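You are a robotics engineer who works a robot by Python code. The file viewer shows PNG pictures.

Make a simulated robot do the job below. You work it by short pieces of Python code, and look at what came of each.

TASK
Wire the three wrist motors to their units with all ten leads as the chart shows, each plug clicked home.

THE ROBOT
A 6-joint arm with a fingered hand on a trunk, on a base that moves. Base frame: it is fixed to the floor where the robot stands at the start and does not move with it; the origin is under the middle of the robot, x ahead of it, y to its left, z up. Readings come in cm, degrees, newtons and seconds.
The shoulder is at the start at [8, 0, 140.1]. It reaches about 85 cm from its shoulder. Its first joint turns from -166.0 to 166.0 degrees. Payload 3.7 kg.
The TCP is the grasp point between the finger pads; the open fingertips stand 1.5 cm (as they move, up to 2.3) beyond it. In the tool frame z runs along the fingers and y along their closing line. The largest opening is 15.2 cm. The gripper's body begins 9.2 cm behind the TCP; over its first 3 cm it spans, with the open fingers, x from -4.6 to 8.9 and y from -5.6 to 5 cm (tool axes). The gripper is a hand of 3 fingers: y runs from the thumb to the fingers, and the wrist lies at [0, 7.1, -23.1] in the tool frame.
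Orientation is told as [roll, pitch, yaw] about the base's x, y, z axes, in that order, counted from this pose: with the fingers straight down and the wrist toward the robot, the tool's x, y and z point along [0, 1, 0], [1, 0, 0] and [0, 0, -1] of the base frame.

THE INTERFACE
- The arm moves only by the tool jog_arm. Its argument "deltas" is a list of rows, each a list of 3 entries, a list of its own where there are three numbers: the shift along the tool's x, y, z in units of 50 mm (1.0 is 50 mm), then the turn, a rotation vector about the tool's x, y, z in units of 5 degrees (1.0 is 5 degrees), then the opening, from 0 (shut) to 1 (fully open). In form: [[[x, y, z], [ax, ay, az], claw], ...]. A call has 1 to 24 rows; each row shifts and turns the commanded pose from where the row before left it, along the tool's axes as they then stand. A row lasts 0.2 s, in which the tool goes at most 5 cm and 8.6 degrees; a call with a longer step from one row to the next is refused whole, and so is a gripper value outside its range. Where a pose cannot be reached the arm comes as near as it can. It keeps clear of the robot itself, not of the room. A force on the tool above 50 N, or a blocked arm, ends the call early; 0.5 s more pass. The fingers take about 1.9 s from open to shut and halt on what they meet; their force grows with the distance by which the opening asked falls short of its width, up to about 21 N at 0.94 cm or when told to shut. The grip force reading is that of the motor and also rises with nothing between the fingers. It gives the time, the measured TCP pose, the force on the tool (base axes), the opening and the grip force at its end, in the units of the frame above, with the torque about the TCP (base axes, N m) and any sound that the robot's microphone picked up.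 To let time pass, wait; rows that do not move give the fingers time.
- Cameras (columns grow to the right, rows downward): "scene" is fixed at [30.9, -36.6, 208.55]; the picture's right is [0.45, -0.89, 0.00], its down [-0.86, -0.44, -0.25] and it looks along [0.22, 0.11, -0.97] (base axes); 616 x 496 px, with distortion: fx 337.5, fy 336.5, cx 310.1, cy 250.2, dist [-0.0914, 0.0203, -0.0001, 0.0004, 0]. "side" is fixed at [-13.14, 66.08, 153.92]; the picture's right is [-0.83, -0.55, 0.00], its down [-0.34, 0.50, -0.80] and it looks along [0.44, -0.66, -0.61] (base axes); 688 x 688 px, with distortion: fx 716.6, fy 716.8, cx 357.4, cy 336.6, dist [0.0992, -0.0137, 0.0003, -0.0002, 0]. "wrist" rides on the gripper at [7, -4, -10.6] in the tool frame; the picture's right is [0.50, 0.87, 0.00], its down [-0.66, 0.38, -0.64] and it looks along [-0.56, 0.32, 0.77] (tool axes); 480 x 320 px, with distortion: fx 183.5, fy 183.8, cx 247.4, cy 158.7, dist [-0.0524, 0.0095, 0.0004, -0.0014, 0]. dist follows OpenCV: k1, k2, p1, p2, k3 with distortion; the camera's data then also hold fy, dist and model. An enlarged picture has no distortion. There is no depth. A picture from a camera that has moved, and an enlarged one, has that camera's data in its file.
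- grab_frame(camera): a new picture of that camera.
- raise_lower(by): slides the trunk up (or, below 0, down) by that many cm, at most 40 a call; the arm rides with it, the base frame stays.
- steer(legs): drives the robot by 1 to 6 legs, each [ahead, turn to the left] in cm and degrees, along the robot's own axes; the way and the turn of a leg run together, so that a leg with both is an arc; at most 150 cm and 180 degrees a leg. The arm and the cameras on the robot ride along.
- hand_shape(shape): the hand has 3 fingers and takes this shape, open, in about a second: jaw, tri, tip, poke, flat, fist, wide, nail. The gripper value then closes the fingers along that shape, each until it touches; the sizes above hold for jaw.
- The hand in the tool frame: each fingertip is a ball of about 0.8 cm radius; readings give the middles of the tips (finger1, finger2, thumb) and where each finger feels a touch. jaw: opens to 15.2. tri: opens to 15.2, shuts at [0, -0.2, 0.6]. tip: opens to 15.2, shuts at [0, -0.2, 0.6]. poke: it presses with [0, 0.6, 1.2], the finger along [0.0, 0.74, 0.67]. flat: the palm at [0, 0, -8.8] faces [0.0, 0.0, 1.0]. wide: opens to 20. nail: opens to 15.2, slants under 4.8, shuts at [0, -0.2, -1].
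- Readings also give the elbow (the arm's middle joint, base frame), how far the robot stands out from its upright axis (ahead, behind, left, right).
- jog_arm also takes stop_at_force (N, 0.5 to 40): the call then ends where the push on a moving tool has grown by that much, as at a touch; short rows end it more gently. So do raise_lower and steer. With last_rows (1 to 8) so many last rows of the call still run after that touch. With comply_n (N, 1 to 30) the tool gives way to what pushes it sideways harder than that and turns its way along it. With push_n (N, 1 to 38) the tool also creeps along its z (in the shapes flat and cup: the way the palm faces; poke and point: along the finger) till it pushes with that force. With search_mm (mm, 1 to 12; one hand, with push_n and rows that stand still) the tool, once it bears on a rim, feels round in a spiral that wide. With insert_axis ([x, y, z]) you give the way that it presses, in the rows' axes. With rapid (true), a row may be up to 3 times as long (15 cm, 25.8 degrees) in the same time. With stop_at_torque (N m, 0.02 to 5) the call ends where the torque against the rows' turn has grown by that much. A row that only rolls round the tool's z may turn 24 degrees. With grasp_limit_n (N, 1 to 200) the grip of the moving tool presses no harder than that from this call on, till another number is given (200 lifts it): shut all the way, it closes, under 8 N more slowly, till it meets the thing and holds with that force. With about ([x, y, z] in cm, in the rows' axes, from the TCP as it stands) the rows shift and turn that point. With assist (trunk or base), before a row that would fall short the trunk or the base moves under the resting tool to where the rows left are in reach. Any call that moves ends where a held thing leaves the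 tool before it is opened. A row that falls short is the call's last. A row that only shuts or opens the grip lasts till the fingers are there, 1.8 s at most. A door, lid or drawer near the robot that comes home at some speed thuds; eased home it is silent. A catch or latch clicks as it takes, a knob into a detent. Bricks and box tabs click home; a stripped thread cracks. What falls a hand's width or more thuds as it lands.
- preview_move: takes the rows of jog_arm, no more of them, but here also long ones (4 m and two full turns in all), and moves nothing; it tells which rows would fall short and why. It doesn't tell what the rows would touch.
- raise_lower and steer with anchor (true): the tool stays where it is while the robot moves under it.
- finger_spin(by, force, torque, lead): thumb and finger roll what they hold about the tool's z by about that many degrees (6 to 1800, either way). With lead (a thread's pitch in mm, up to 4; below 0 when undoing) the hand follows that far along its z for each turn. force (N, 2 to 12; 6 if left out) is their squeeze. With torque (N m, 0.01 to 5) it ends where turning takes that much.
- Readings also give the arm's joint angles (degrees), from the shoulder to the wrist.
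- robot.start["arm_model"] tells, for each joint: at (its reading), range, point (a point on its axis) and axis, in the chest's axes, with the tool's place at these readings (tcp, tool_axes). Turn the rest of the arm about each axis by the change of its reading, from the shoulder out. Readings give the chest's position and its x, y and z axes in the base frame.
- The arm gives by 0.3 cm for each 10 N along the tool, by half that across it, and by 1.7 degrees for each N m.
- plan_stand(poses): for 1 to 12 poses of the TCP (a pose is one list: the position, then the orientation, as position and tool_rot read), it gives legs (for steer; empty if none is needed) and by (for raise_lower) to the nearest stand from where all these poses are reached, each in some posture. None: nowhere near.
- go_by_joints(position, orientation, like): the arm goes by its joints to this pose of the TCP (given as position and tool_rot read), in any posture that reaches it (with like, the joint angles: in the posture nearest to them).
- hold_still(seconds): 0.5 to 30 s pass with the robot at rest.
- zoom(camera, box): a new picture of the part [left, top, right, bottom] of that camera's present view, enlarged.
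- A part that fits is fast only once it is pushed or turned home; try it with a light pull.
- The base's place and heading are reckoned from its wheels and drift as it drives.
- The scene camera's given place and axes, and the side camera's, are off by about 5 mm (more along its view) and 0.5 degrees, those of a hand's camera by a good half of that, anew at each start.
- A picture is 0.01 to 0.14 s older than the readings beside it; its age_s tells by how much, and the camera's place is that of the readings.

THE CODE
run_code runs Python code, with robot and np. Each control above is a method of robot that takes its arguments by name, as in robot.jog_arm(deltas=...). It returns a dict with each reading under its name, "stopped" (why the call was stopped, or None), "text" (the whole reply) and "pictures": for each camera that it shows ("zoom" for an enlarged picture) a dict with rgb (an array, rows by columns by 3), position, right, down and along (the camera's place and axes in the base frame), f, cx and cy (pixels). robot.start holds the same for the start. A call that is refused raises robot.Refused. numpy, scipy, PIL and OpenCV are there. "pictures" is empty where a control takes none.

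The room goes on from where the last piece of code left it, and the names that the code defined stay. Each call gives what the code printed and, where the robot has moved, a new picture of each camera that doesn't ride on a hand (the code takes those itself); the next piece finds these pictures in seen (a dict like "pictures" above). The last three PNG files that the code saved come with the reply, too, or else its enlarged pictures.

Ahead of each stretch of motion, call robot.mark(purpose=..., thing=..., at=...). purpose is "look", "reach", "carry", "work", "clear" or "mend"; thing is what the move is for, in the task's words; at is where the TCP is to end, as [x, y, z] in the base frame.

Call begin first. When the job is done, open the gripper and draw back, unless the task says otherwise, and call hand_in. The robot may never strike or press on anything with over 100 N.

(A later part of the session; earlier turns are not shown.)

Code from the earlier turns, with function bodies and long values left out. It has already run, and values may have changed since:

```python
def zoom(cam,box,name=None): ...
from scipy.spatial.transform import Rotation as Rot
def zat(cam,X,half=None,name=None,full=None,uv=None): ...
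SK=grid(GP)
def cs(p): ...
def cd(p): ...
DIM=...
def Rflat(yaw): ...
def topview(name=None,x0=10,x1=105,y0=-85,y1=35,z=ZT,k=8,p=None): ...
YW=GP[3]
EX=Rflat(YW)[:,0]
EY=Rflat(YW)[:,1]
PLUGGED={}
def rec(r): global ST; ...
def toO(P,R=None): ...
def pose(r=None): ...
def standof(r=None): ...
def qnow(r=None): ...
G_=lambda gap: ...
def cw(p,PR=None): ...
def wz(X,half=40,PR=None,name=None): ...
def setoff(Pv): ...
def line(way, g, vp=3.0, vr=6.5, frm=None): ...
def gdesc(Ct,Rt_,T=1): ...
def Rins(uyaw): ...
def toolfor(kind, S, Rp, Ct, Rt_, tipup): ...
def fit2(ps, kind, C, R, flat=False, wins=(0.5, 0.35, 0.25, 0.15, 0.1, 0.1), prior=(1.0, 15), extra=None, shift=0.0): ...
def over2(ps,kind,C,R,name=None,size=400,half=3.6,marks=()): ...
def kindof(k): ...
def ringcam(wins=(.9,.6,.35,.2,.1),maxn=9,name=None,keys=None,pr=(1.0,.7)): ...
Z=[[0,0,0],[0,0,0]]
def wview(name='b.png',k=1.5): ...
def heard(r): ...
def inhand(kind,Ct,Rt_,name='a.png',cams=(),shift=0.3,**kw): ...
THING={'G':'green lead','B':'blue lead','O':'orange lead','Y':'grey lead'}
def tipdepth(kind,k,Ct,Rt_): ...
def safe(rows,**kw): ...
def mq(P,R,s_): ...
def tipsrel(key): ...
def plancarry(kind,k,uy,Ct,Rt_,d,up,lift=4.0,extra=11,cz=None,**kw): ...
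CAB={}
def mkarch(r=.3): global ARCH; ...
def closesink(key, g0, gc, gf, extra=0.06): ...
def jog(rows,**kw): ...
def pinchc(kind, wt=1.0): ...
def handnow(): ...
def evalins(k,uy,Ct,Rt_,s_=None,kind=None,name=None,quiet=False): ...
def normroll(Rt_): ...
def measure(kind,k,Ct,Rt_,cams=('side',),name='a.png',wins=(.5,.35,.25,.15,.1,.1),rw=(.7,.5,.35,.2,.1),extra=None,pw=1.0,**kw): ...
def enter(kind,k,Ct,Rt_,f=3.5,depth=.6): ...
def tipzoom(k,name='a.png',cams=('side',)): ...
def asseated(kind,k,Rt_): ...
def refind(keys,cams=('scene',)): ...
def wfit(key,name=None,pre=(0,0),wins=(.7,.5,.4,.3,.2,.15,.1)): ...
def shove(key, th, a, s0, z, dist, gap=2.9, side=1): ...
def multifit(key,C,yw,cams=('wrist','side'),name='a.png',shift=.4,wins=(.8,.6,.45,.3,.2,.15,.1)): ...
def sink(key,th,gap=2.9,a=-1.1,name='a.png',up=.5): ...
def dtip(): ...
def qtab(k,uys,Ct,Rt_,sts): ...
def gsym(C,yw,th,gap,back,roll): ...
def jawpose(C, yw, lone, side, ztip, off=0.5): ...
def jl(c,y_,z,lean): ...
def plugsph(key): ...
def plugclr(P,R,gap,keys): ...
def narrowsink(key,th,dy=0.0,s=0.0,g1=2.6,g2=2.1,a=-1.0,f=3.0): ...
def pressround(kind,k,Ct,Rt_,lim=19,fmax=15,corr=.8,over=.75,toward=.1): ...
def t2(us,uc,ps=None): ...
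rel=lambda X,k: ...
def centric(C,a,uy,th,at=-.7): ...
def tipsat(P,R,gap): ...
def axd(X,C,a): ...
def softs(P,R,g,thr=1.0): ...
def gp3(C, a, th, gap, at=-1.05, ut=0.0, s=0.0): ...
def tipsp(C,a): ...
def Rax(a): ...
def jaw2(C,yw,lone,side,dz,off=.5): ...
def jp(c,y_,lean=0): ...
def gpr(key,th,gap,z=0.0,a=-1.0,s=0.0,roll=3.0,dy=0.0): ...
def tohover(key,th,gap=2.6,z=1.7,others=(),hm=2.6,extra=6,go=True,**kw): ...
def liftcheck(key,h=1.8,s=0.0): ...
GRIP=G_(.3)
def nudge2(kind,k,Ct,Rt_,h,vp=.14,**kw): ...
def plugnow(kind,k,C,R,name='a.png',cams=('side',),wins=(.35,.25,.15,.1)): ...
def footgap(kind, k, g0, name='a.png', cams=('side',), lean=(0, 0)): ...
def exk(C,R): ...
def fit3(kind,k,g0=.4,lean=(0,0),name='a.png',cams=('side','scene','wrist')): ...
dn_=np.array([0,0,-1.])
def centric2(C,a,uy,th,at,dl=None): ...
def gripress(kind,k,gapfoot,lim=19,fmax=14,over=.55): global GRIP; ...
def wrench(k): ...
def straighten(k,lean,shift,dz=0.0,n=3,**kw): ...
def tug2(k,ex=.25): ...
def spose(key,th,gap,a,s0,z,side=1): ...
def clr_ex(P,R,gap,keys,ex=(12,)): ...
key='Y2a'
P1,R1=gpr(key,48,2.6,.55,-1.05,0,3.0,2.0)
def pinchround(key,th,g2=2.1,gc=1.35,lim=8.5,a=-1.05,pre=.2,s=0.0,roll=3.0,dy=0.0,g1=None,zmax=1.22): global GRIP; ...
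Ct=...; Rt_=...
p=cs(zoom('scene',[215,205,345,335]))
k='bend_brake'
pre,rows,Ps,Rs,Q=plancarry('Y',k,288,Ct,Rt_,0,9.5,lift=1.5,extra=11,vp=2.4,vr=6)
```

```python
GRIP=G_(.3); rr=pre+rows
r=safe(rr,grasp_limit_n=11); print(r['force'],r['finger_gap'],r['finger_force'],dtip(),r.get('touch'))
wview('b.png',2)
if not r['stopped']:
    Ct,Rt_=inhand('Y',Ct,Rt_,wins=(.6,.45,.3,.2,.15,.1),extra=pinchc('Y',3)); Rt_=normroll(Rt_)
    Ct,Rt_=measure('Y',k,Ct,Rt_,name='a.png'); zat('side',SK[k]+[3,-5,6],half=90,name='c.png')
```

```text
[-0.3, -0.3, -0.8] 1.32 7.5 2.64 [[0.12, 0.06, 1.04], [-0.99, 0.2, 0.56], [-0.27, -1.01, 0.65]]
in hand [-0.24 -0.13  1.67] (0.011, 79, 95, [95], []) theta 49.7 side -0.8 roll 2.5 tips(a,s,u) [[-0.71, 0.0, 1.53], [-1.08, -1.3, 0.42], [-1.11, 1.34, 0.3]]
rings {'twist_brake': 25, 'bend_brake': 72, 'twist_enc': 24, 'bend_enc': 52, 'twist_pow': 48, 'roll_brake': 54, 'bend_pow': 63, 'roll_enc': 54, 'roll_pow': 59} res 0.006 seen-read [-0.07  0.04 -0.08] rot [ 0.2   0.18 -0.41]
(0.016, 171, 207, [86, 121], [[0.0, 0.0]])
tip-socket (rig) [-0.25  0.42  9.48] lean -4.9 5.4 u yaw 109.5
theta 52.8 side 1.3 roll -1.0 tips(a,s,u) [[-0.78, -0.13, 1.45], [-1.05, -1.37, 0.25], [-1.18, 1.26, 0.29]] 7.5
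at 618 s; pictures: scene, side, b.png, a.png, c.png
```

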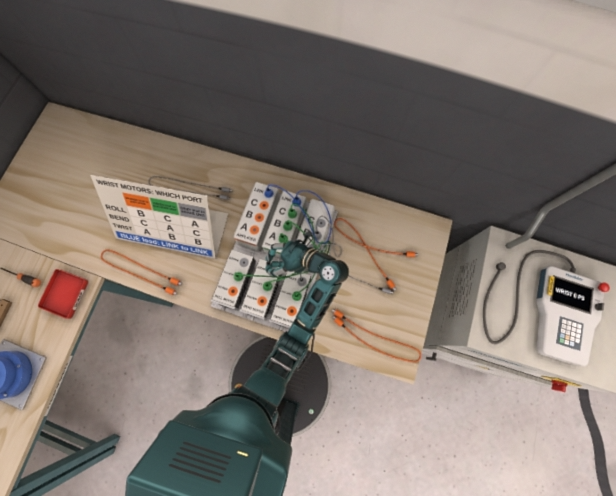

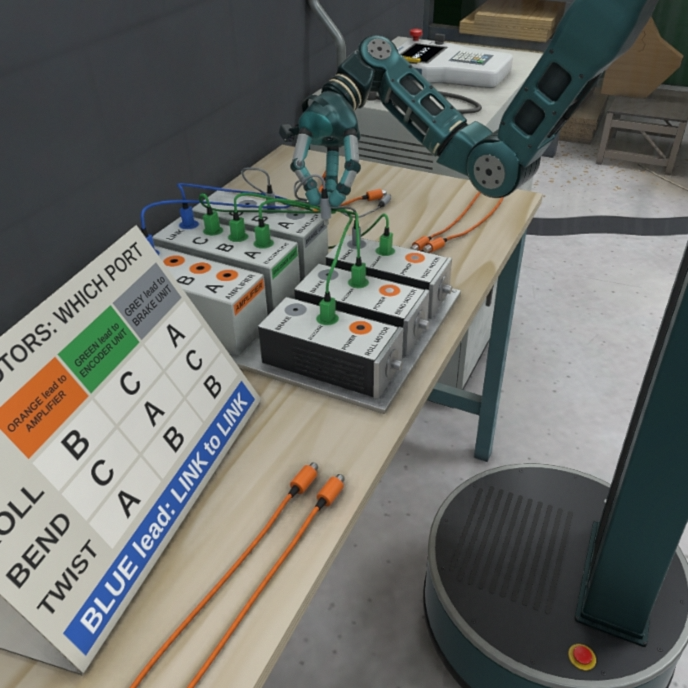

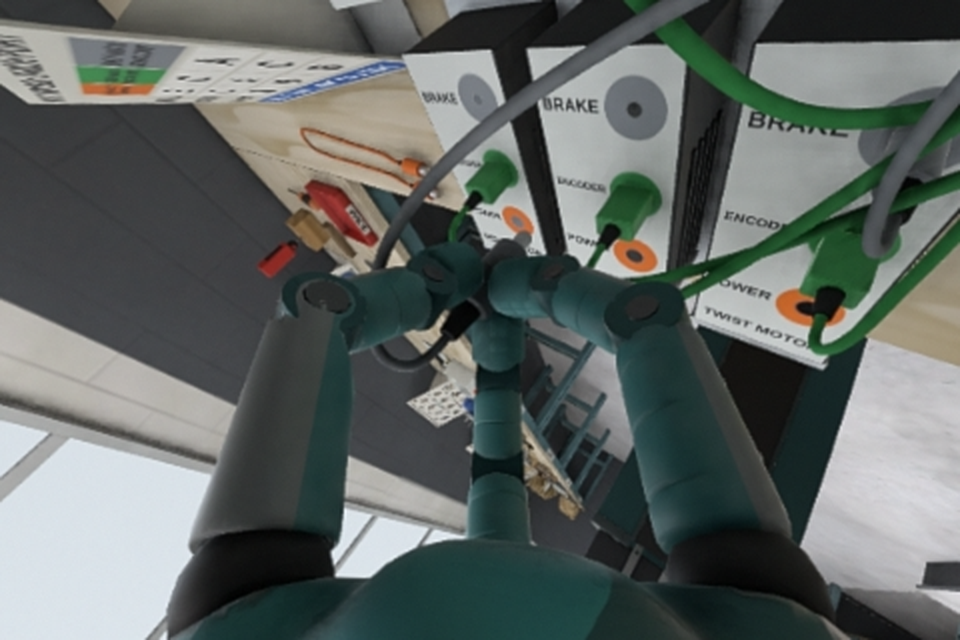

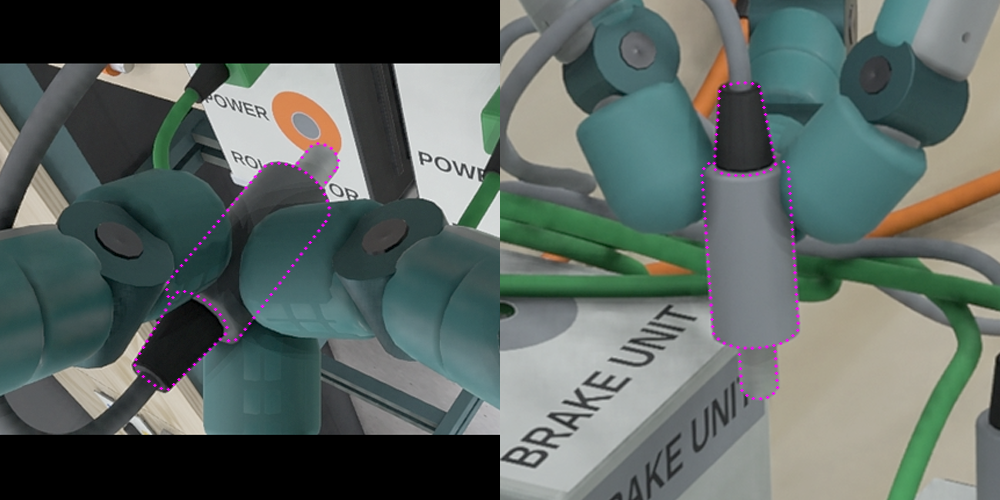

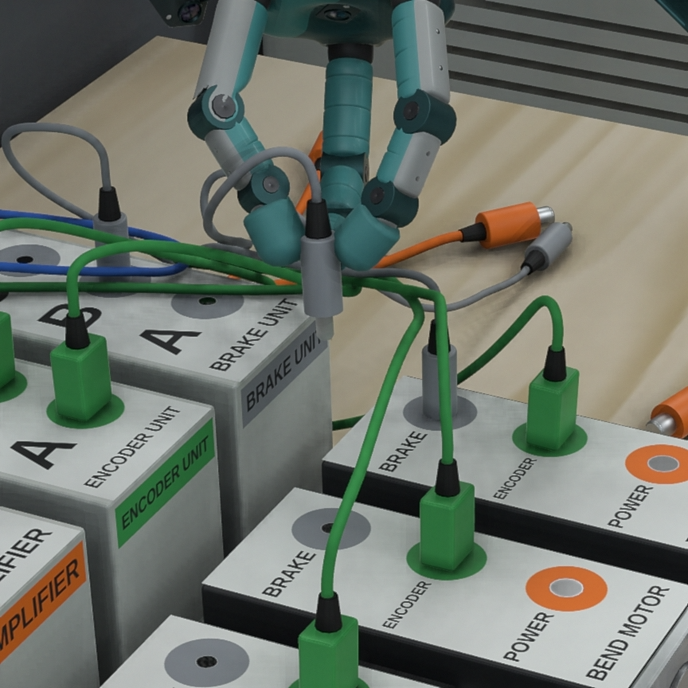

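```python
uy=288
robot.mark(purpose='work',thing='grey lead',at=toO(toolfor('Y',SK[k],Rins(YW+uy),Ct,Rt_,-1.15)[0]).tolist())
r=jog(line([toolfor('Y',SK[k],Rins(YW+uy),Ct,Rt_,h) for h in (6.5,2.4,.9,.45)],0.0,vp=[1.0,1.0,.5,.25],vr=3)+[Z+[0.0]],stop_at_force=3.0,grasp_limit_n=9.5); print(r['force'],dtip(),r['finger_force'],tipdepth('Y',k,Ct,Rt_))
Ct,Rt_=measure('Y',k,Ct,Rt_,name='a.png',wins=(.35,.25,.15,.1,.1),rw=(.5,.3,.2,.1))
tipzoom(k,'b.png'); wview('c.png',2)
```

```text
[0.2, 0.7, -0.6] 2.64 6.6 [-0.01  0.2   0.46]
rings {'twist_brake': 38, 'bend_brake': 24, 'twist_enc': 28, 'roll_brake': 41, 'bend_pow': 47, 'roll_enc': 23} res 0.006 seen-read [ 0.13 -0.08  0.15] rot [ 0.02  0.03 -0.45]
(0.021, 144, 176, [69, 107], [[0.0, 0.0]])
tip-socket (rig) [-0.1   0.25  0.63] lean -1.7 1.3 u yaw 109.1
theta 54.6 side 2.7 roll -1.9 tips(a,s,u) [[-0.75, 0.03, 1.58], [-1.01, -1.33, 0.33], [-1.2, 1.3, 0.41]] 6.6
at 622 s; pictures: scene, side, a.png, b.png, c.png
```

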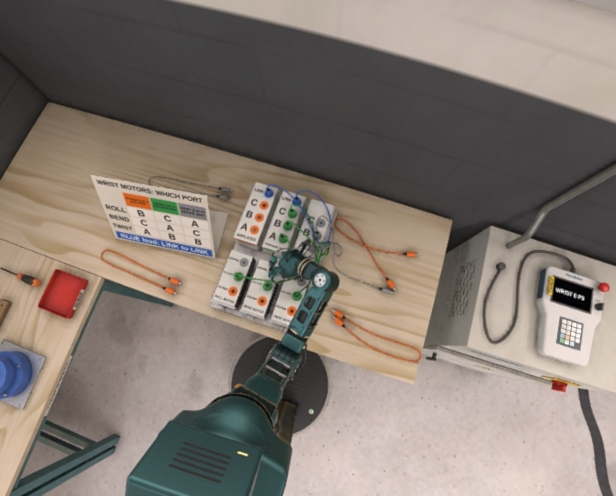

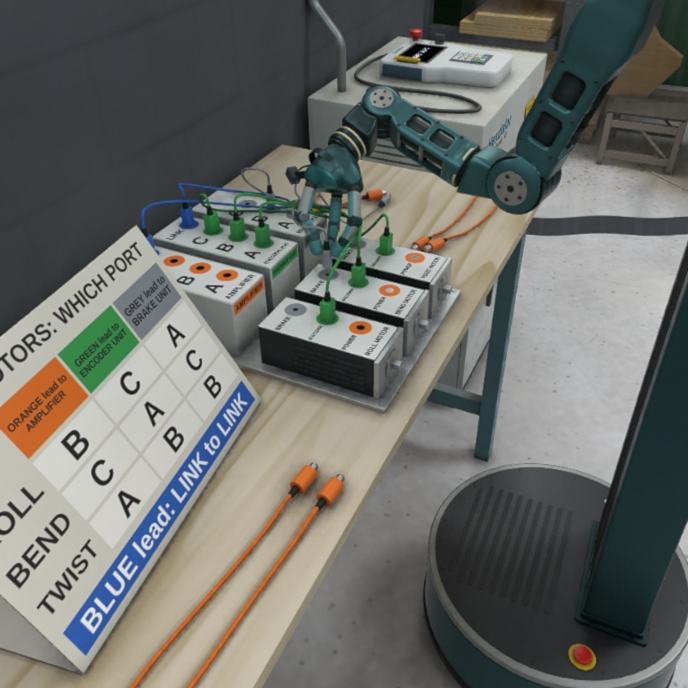

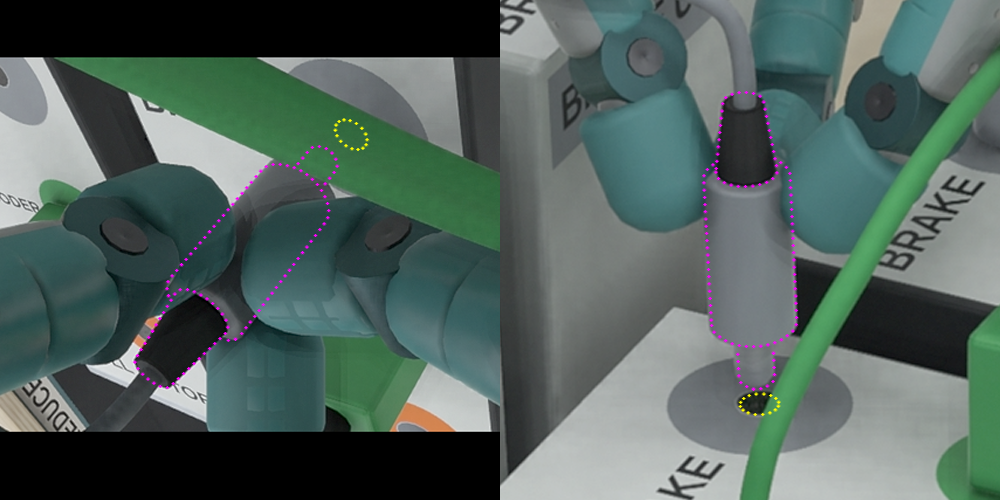

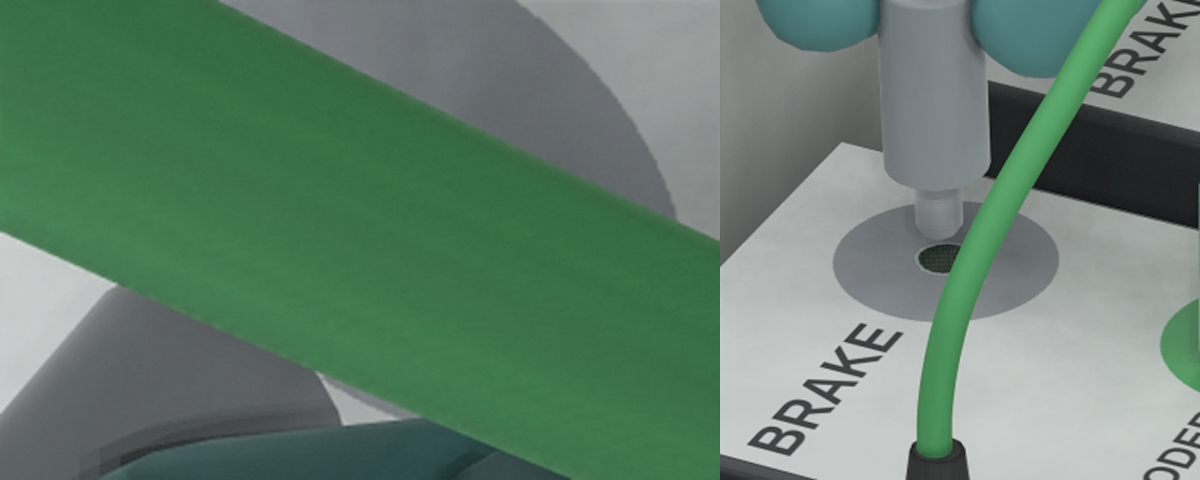

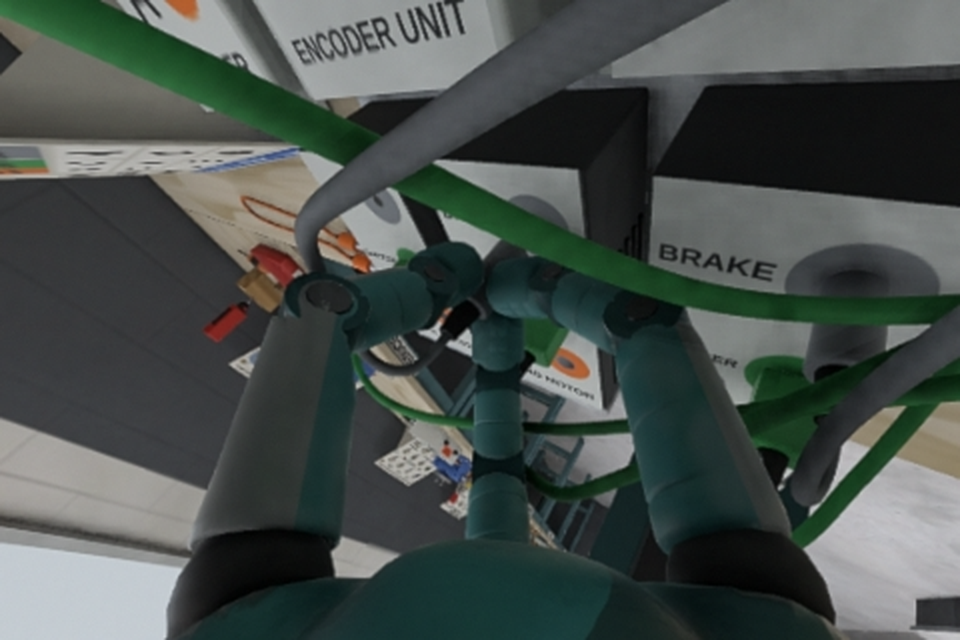

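```python
def meas3(kind,k,Ct,Rt_,name='a.png',cams=('side','scene','wrist'),wins=(.3,.2,.15,.1),ring=True,pw=.5):
    D=DIM[kind]
    if ring: Pv,Rv,pc=ringcam(wins=(.4,.3,.2,.1)); setoff(Pv)
    P_,R_=pose(); C=P_+R_@Ct; R=R_@Rt_
    ps=[{'side':lambda:cd(zat('side',C,half=26)),'scene':lambda:cs(zat('scene',C,half=17)),'wrist':lambda:corr_w(cw(wz(C,half=60)),Pv,Rv) if False else cw(wz(C,half=60))}[c]() for c in cams]
    C2,R2,q=fit2(ps,kind,C,R,wins=wins,shift=.05); over2(ps,kind,C2,R2,name,size=480,half=4.2)
    print('tip',rel(C2+R2[:,0]*(D['L']/2+D['Lt']),k),'lean',np.degrees(-R2[:,0]@Rflat(YW))[:2].round(1),q)
    Ct2,Rt2=R_.T@(C2-P_),R_.T@R2
    if D['rd']: Rt2=normroll(Rt2)
    print(gdesc(Ct2,Rt2)); return Ct2,Rt2
Ct3,Rt3=meas3('Y',k,Ct,Rt_)
Ct4,Rt4=meas3('Y',k,Ct,Rt_,name='b.png',cams=('side','scene'))
```

```text
rings {'twist_brake': 38, 'bend_brake': 23, 'twist_enc': 28, 'roll_brake': 41, 'bend_pow': 47, 'roll_enc': 23} res 0.006 seen-read [-0.  0. -0.] rot [ 0.02  0.03 -0.45]
tip [-0.06  0.22  0.61] lean [ 1.3 -1. ] (0.016, 206, 240, [118, 54, 68], [[0.04, 0.01], [-0.01, 0.03]])
theta 54.2 side 2.5 roll -1.8 tips(a,s,u) [[-0.75, 0.01, 1.56], [-1.02, -1.35, 0.32], [-1.21, 1.28, 0.39]]
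rings {'twist_brake': 38, 'bend_brake': 24, 'twist_enc': 28, 'roll_brake': 41, 'bend_pow': 47, 'roll_enc': 23} res 0.006 seen-read [-0. -0.  0.] rot [ 0.02  0.02 -0.45]
tip [-0.14  0.33  0.59] lean [ 2.5 -3. ] (0.02, 148, 176, [121, 55], [[-0.0, -0.0]])
theta 56.5 side 3.0 roll -2.0 tips(a,s,u) [[-0.85, 0.01, 1.55], [-1.06, -1.35, 0.29], [-1.26, 1.28, 0.37]]
at 622 s; pictures: a.png, b.png
```

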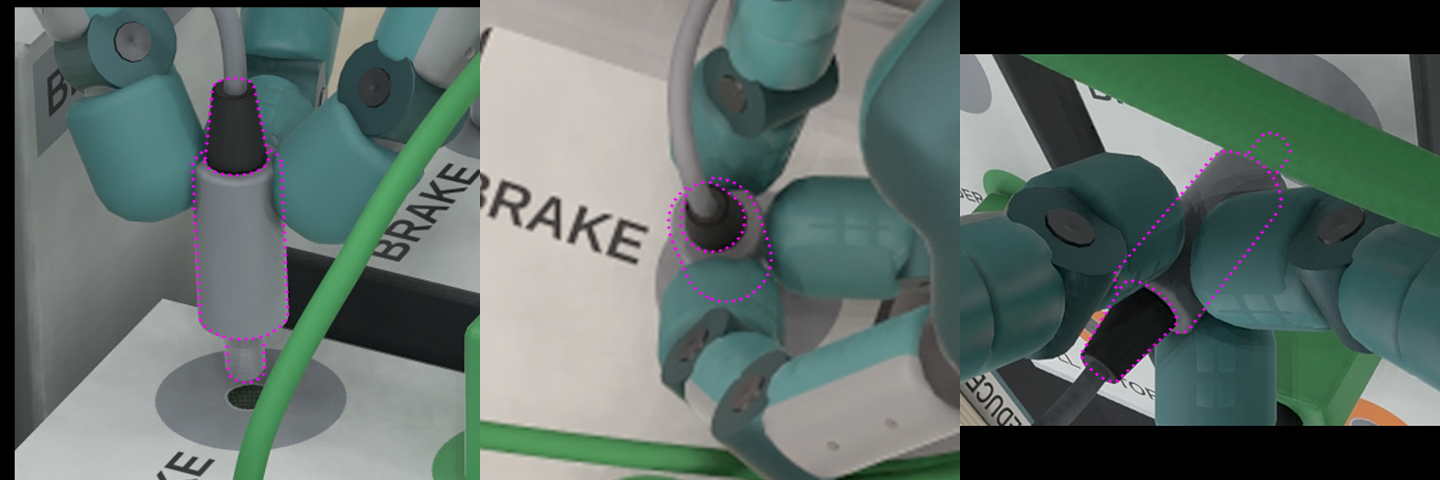

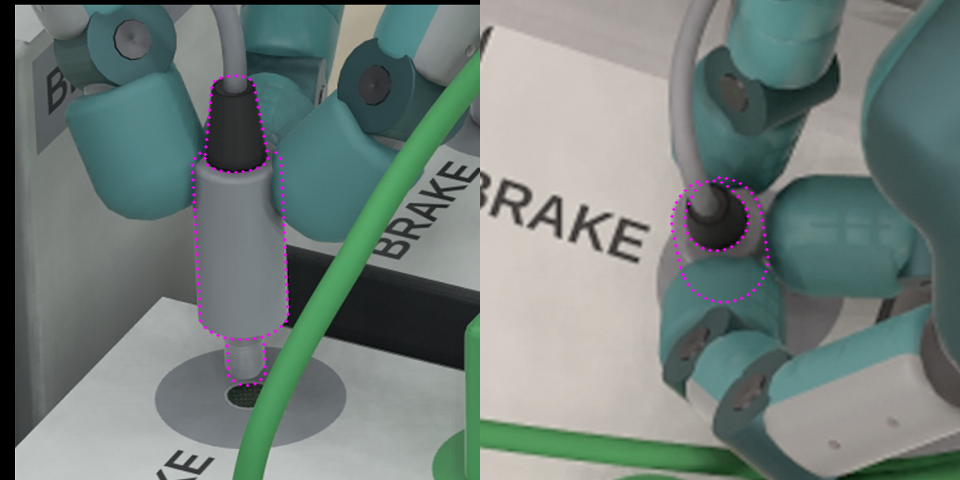

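```python
Ct=(Ct3+Ct4)/2; Rt_=normroll((Rt3+Rt4)/2); u_,_,vt=np.linalg.svd(Rt_); Rt_=u_@vt
def feed(kind,k,Ct,Rt_,bias=(0,0),f=4.0,depth=1.0,h=.2):
    e=tipdepth(kind,k,Ct,Rt_); P_,R_=pose(); d=-(EX*(e[0]+bias[0])+EY*(e[1]+bias[1])); z1=min(0,h-e[2])
    r=jog(line([(P_+d+[0,0,z1],R_),(P_+d+[0,0,z1-.02],R_),(P_+d-[0,0,e[2]+depth],R_)],0.0,vp=[.16,.1,.12]),stop_at_force=f)
    Pv,Rv,pc=ringcam(wins=(.3,.2,.1)); setoff(Pv); e=tipdepth(kind,k,Ct,Rt_); print('fed',e,wrench(k),r['finger_force'],dtip(),heard(r)); return e
e=feed('Y',k,Ct,Rt_,bias=(0,.03)); tipzoom(k,'b.png'); C2,R2=fit3('Y',k,max(.3,1.15+e[2]),(0,0))
```

```text
STOPPED: stopped in row 10: the force on the tool changed by as much as was ask
rings {'twist_brake': 45, 'bend_brake': 36, 'twist_enc': 26, 'bend_enc': 9, 'roll_brake': 17, 'bend_pow': 49, 'roll_enc': 24} res 0.005 seen-read [-0.13 -0.03  0.09] rot [ 0.01  0.01 -0.47]
fed [ 0.02 -0.11 -0.01] (array([-0.9,  0.2,  0.8]), array([-6., -4., -4.])) 9.7 2.59 []
rings {'twist_brake': 45, 'bend_brake': 36, 'twist_enc': 26, 'bend_enc': 9, 'roll_brake': 16, 'bend_pow': 49, 'roll_enc': 24} res 0.006 seen-read [-0. -0.  0.] rot [ 0.03 -0.   -0.47]
foot [ 0.04 -0.07  1.19] lean [ 1.6 -2.8] (0.016, 187, 224, [119, 48, 57], [[0.04, -0.01], [-0.0, 0.02]])
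theta 56.0 side 2.2 roll -1.5 tips(a,s,u) [[-0.77, 0.03, 1.61], [-1.09, -1.28, 0.27], [-1.18, 1.3, 0.43]] [([-0.39, 0.04, 0.85], 87), ([-1.1, -0.82, 0.32], 21), ([-1.13, 0.74, 0.33], 24)]
at 625 s; pictures: scene, side, b.png, a.png
```

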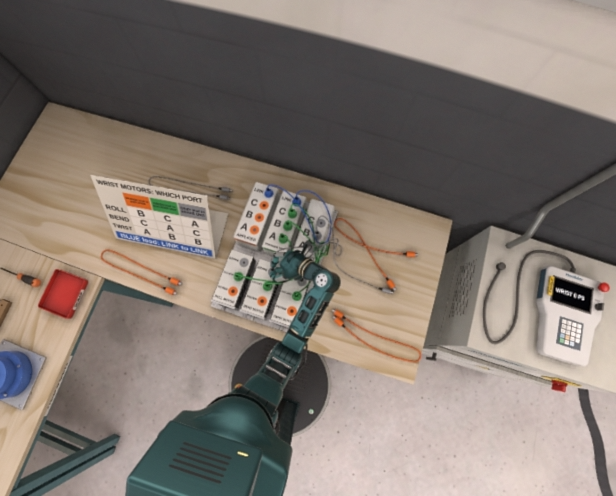

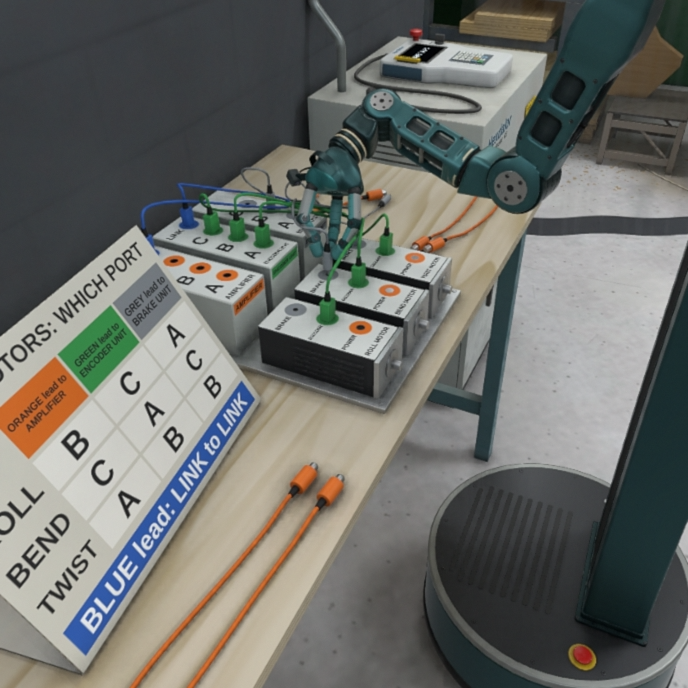

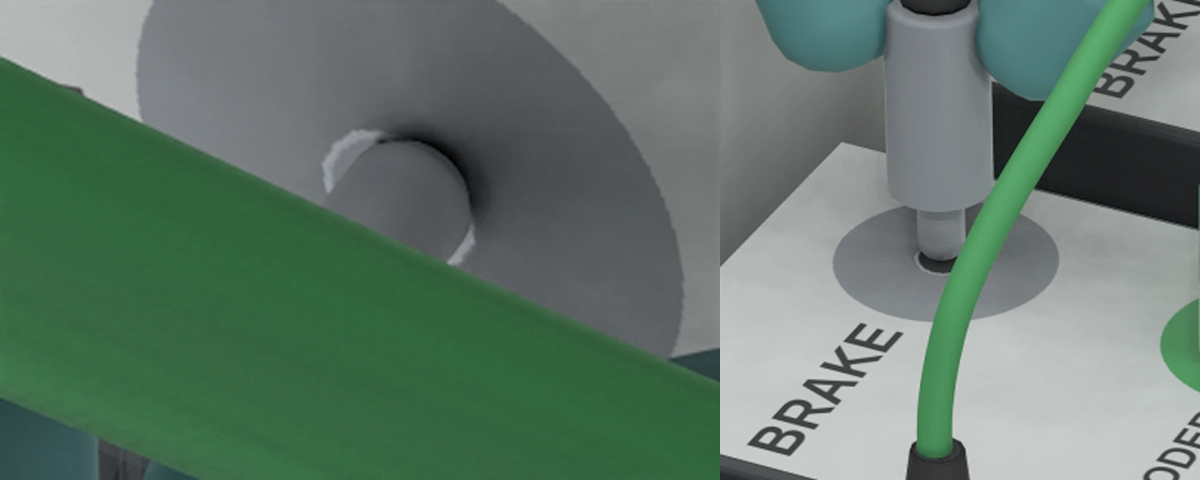

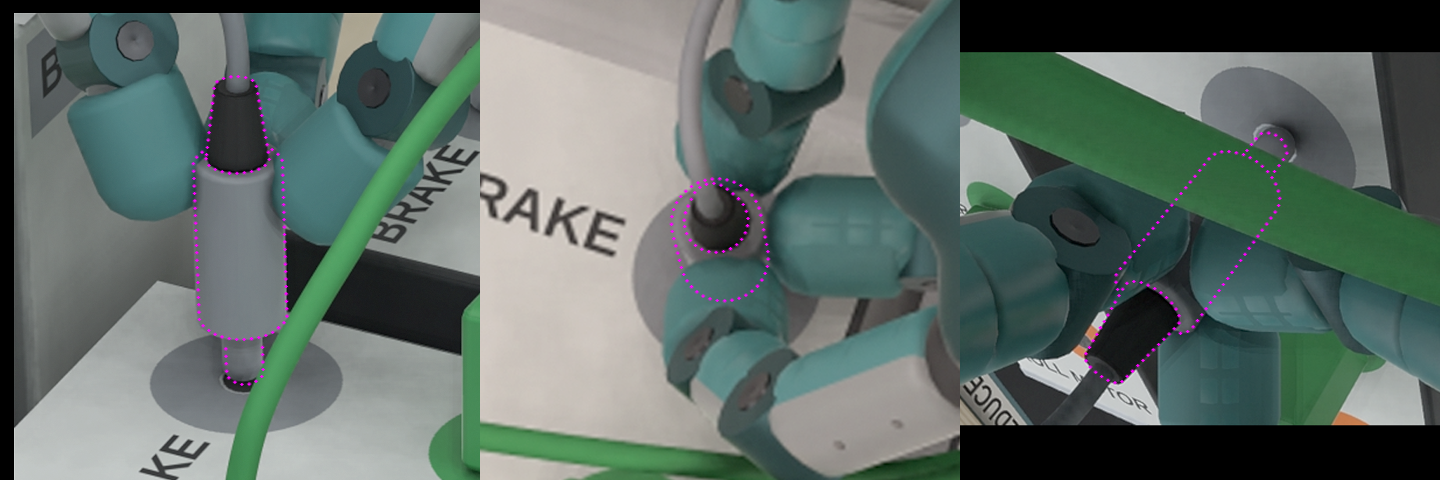

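```python
def slidefeed(k,dx,dy,depth=1.0,f=4.5,up=.05):
    P_,R_=pose(); d=EX*dx+EY*dy
    r=jog(line([(P_+d+[0,0,up],R_),(P_+d+[0,0,up-.02],R_),(P_+d-[0,0,depth],R_)],0.0,vp=[.12,.1,.12]),stop_at_force=f)
    Pv,Rv,pc=ringcam(wins=(.3,.2,.1)); setoff(Pv); e=tipdepth(kindof(k),k,Ct,Rt_); print('fed',e,wrench(k),r['finger_force'],dtip(),heard(r)); return e
e=slidefeed(k,-.14,.12); tipzoom(k,'b.png'); C2,R2=fit3('Y',k,max(.3,1.15+e[2]),(0,0))
```

```text
STOPPED: stopped in row 12: the force on the tool changed by as much as was ask
rings {'twist_brake': 51, 'bend_brake': 30, 'twist_enc': 27, 'bend_enc': 12, 'roll_brake': 24, 'bend_pow': 49, 'roll_enc': 10, 'roll_pow': 9} res 0.005 seen-read [-0.01  0.13 -0.03] rot [ 0.03  0.02 -0.49]
fed [-0.16 -0.03 -0.65] (array([-0.1, -1.1,  0.6]), array([ 1.,  2., -1.])) 9.8 2.58 []
rings {'twist_brake': 51, 'bend_brake': 30, 'twist_enc': 27, 'bend_enc': 12, 'roll_brake': 24, 'bend_pow': 49, 'roll_enc': 11, 'roll_pow': 8} res 0.005 seen-read [-0.  0. -0.] rot [ 0.03  0.03 -0.48]
foot [-0.01 -0.02  0.54] lean [-0.5 -1.6] (0.02, 164, 217, [91, 44, 82], [[0.0, 0.01], [0.0, 0.02]])
theta 54.2 side 0.6 roll -0.4 tips(a,s,u) [[-0.94, -0.0, 1.52], [-1.12, -1.31, 0.32], [-1.0, 1.26, 0.35]] [([-0.35, 0.11, 0.71], 82), ([-1.11, -0.72, 0.33], 25), ([-1.04, 0.73, 0.23], 17)]
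at 628 s; pictures: scene, side, b.png, a.png
```

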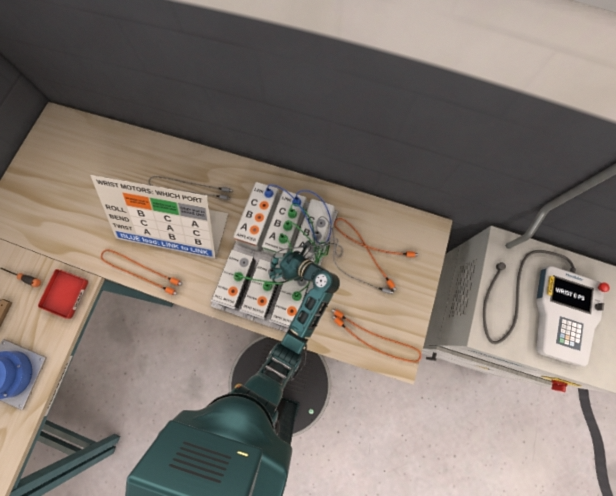

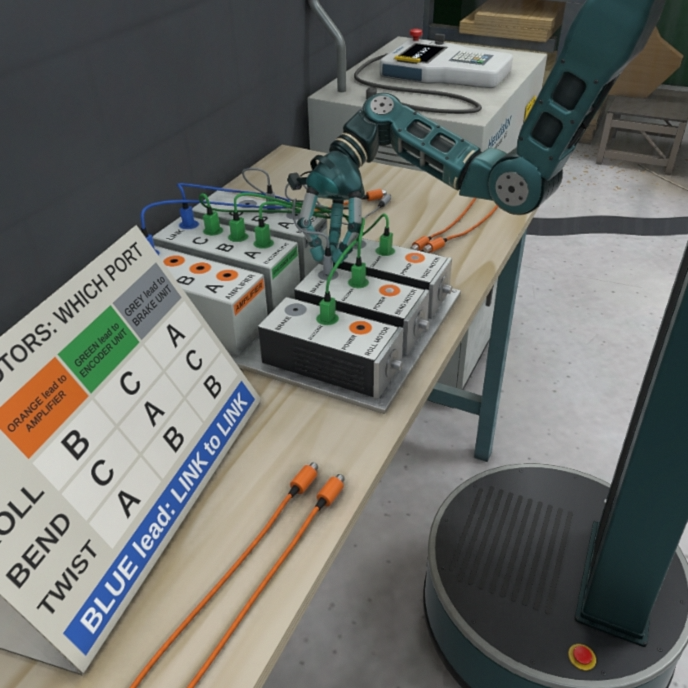

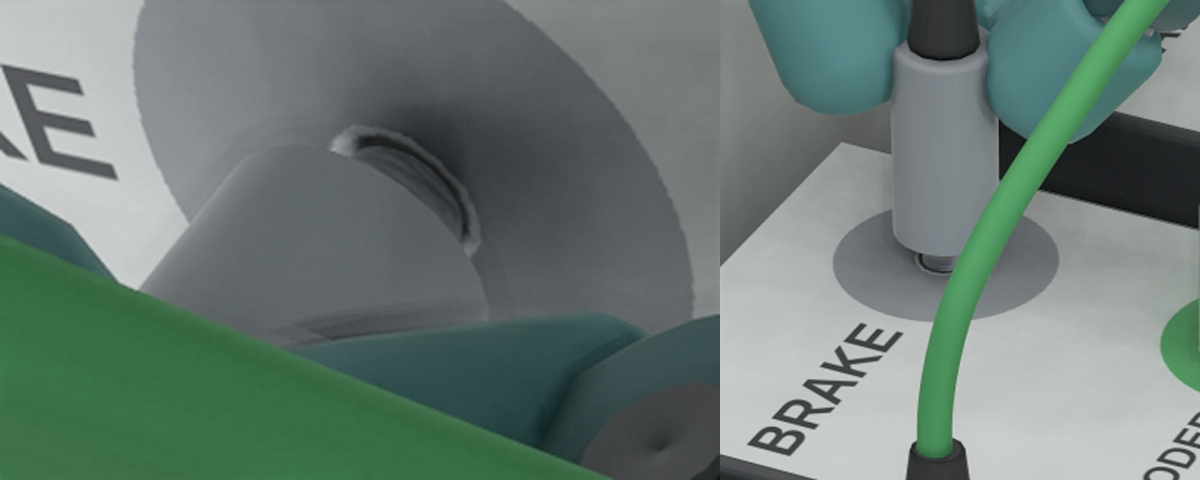

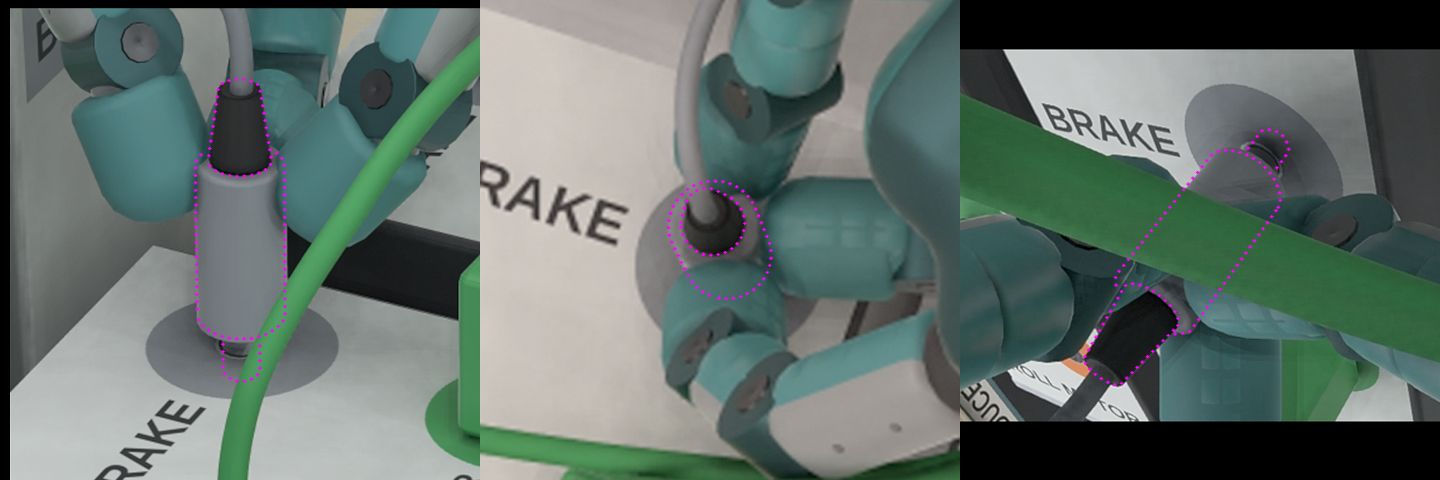

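```python
P_,R_=pose()
r=jog(line([(P_-[0,0,.65]-EY*.04,R_)],0.0,vp=.13)+[Z+[0.0]]*2,stop_at_force=10); print(wrench(k),r['finger_force'],dtip(),heard(r))
C2,R2=fit3('Y',k,.4,(0,0))
```

```text
(array([ 0.2, -1. ,  9.2]), array([-4.,  1.,  6.])) 9.4 2.52 []
rings {'twist_brake': 53, 'bend_brake': 30, 'twist_enc': 19, 'bend_enc': 14, 'roll_brake': 38, 'bend_pow': 49, 'roll_pow': 10} res 0.004 seen-read [ 0.1  -0.11 -0.11] rot [ 0.12  0.09 -0.51]
foot [-0.   -0.02  0.41] lean [-0.5 -2.5] (0.016, 166, 206, [87, 48, 71], [[-0.01, 0.01], [-0.02, 0.03]])
theta 54.9 side 0.6 roll -0.4 tips(a,s,u) [[-0.89, 0.01, 1.52], [-0.96, -1.28, 0.33], [-1.1, 1.23, 0.39]] [([-0.29, 0.2, 0.7], 74), ([-0.99, -0.8, 0.21], 14), ([-0.88, 0.63, 0.35], 29)]
at 629 s; pictures: scene, side, a.png
```

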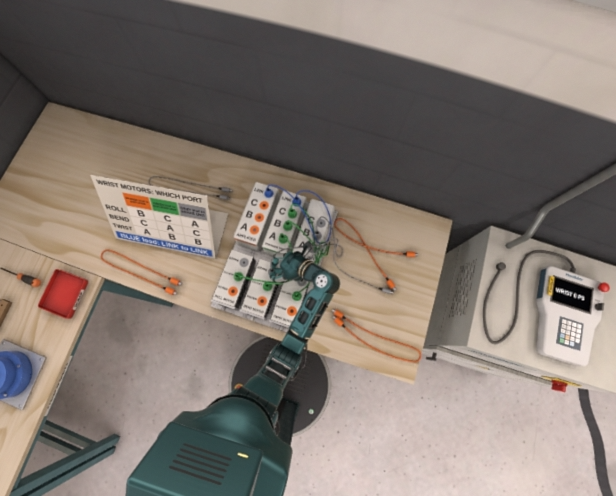

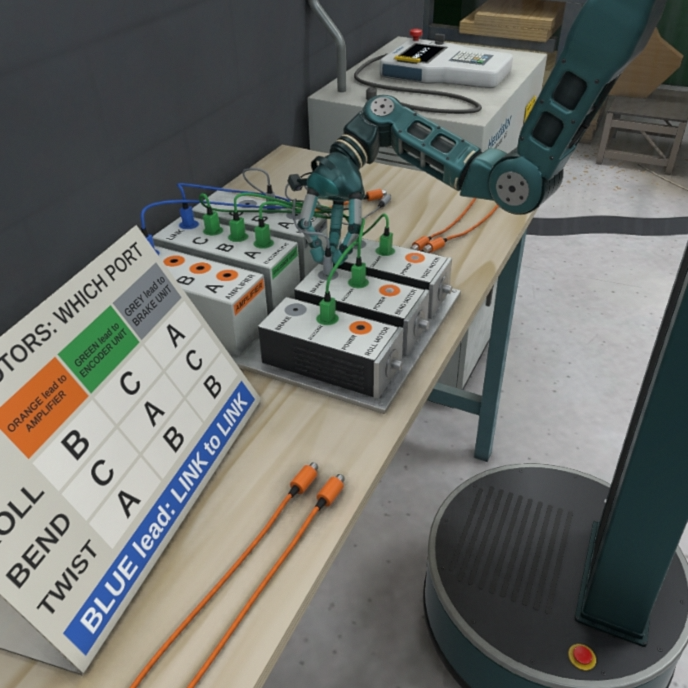

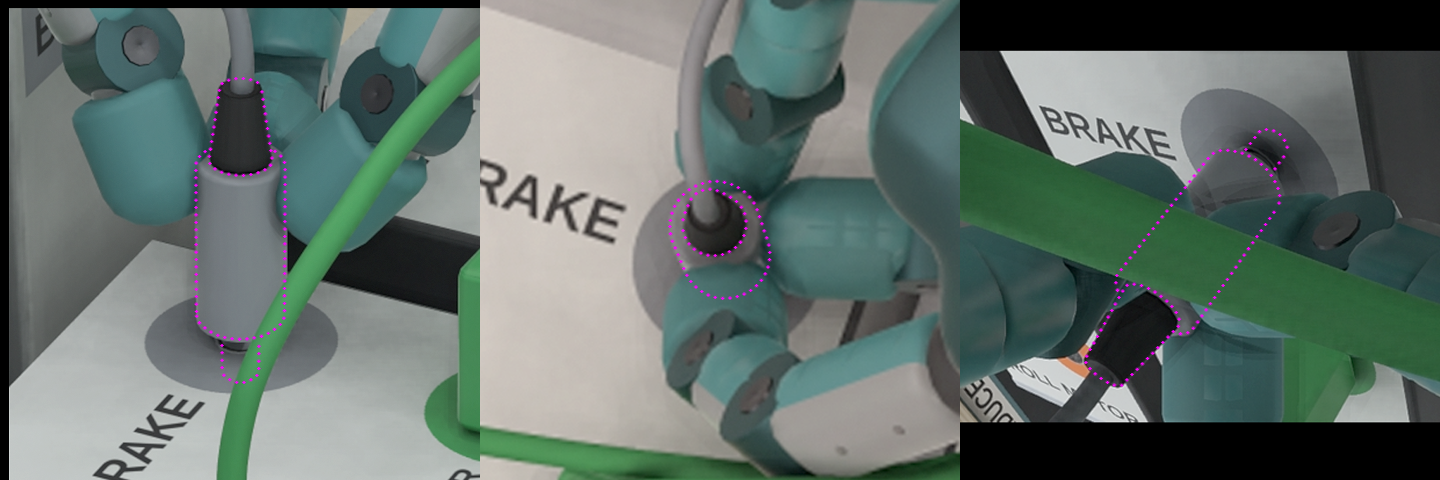

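```python
P_,R_=pose()
r=jog(line([(P_-[0,0,.48]+EY*.03,R_)],0.0,vp=.12)+[Z+[0.0]]*2,stop_at_force=8,grasp_limit_n=11.5); print(wrench(k),r['finger_force'],dtip(),heard(r))
C2,R2=fit3('Y',k,.1 if heard(r) else .35,(0,0))
```

```text
(array([-0.1, -2.2,  6.5]), array([-3.,  5.,  2.])) 11.4 2.22 []
rings {'twist_brake': 58, 'bend_brake': 24, 'bend_enc': 13, 'roll_brake': 72, 'bend_pow': 25, 'roll_enc': 21} res 0.006 seen-read [-0.05 -0.07 -0.02] rot [ 0.08  0.23 -0.44]
foot [-0.    0.04  0.34] lean [-0.7  2.9] (0.019, 154, 191, [94, 63, 34], [[-0.08, 0.02], [0.01, -0.0]])
theta 49.9 side 2.0 roll -1.7 tips(a,s,u) [[-0.42, -0.16, 1.7], [-0.25, -1.31, 0.83], [-0.45, 0.89, 0.96]] [None, ([0.05, -0.81, 0.46], 30), ([-0.21, 0.45, 0.73], 59)]
at 631 s; pictures: scene, side, a.png
```

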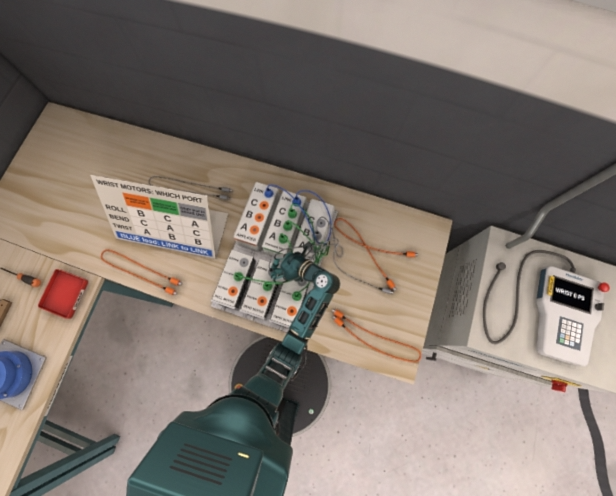

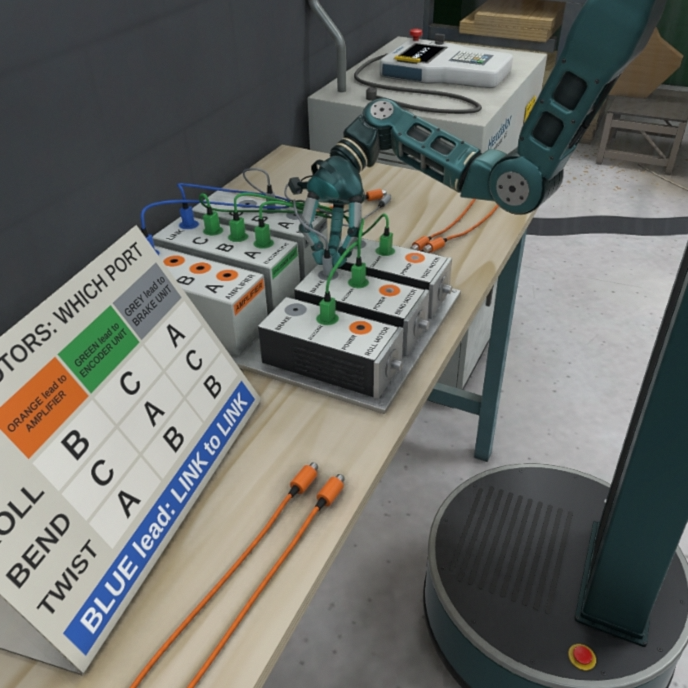

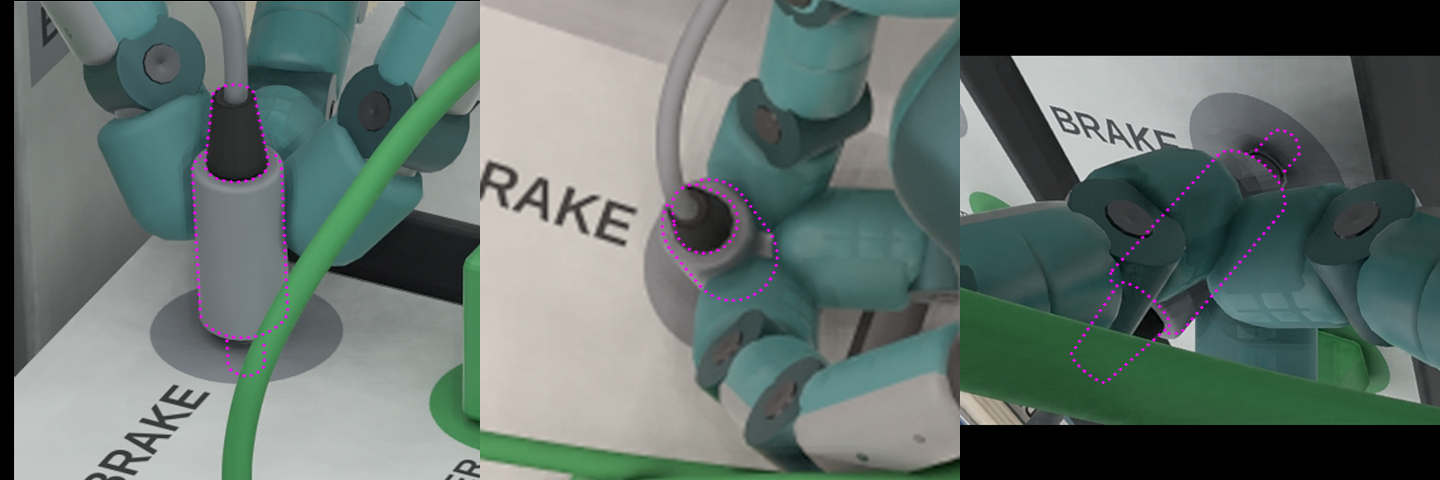

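```python
def regrip(kind,k,C,uy,th=62,at=-.7,gap=2.45,go=True):
    D=DIM[kind]; F=np.array(ST.get('mean force') or ST['force']); P0,R_=pose(); P_=P0+np.r_[F[:2]/16,max(0,F[2])/15]
    Pt,Rt=centric2(C,dn_,uy,th,at); rv=Rot.from_matrix(R_.T@Rt).as_rotvec(); d=Pt-P_; dz=np.array([0,0,d[2]]); dh=d-dz
    way=[(P_+dz*a+dh*b,R_@Rot.from_rotvec(rv*c).as_matrix()) for a,b,c in ((.25,0,0),(.55,.15,.25),(.85,.45,.55),(1,.78,.85),(1,1,1))]; gs=[gap-.55]+[gap]*4
    print(mq(Pt,Rt,standof()))
    for (P,R),g in zip(way,gs): T_=tipsat(P,R,g); print((axd(T_,C,dn_)-D['W']/2).round(2),rel(T_,k)[:,2],softs(P,R,g,.3))
    if not go: return
    robot.mark(purpose='work',thing=THING[kind],at=toO(Pt).tolist())
    rows=line([(P_,R_)],0.0,vp=.2)+line(way,[G_(g) for g in gs],vp=1.0,vr=7,frm=(P_,R_))
    r=jog(rows,grasp_limit_n=6); print(r['force'],r.get('touch'),r['finger_gap'])
Cs=SK[k]+[0,0,.36+1.6]; regrip('Y',k,Cs,288)
C2,R2=fit3('Y',k,.38,(0,0)); wview('b.png',2)
```

```text
26/ 11/ 4
[1.96 1.03 0.71] [1.39 2.93 3.02] ({'G1': (-0.8, 10), 'G2': (-0.4, 10), 'Yq0': (-1.1, 5)}, {'motors': (0.2, 0), 'bend_enc': (1.2, 7), 'twist_brake': (1.4, 3)})
[2.04 1.16 0.86] [1.38 3.08 3.16] ({'G1': (-0.8, 9), 'G2': (-0.4, 10), 'Yq0': (-0.5, 5)}, {'motors': (0.2, 0), 'bend_enc': (0.9, 7), 'twist_brake': (1.5, 3)})
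[1.72 1.08 0.88] [1.55 3.14 3.19] ({'G1': (-1.1, 9), 'G2': (-0.4, 10)}, {'motors': (0.4, 0), 'bend_enc': (0.6, 7), 'twist_brake': (1.9, 3)})
[1.36 1.09 1.01] [1.67 3.16 3.17] ({'G1': (-1.1, 9), 'G2': (-0.4, 10)}, {'motors': (0.5, 0), 'bend_enc': (0.4, 7)})
[1.1  1.16 1.16] [1.71 3.14 3.14] ({'G1': (-1.0, 9), 'G2': (-0.5, 10)}, {'motors': (0.6, 0), 'bend_enc': (0.3, 7)})
[0.0, -0.7, -0.7] None 2.5
rings {'twist_brake': 59, 'bend_brake': 24, 'twist_enc': 21, 'bend_enc': 34, 'roll_brake': 51, 'bend_pow': 26, 'roll_pow': 53} res 0.005 seen-read [-0.06  0.07  0.07] rot [ 0.25 -0.01 -0.39]
foot [0.   0.02 0.37] lean [-0.1  1.4] (0.015, 206, 243, [100, 83, 60], [[-0.03, 0.04], [0.01, -0.03]])
theta 60.8 side 0.0 roll -0.0 tips(a,s,u) [[0.59, 0.17, 1.87], [-0.94, -1.77, -0.78], [-0.93, 1.99, -0.85]] []
at 633 s; pictures: scene, side, a.png, b.png
```

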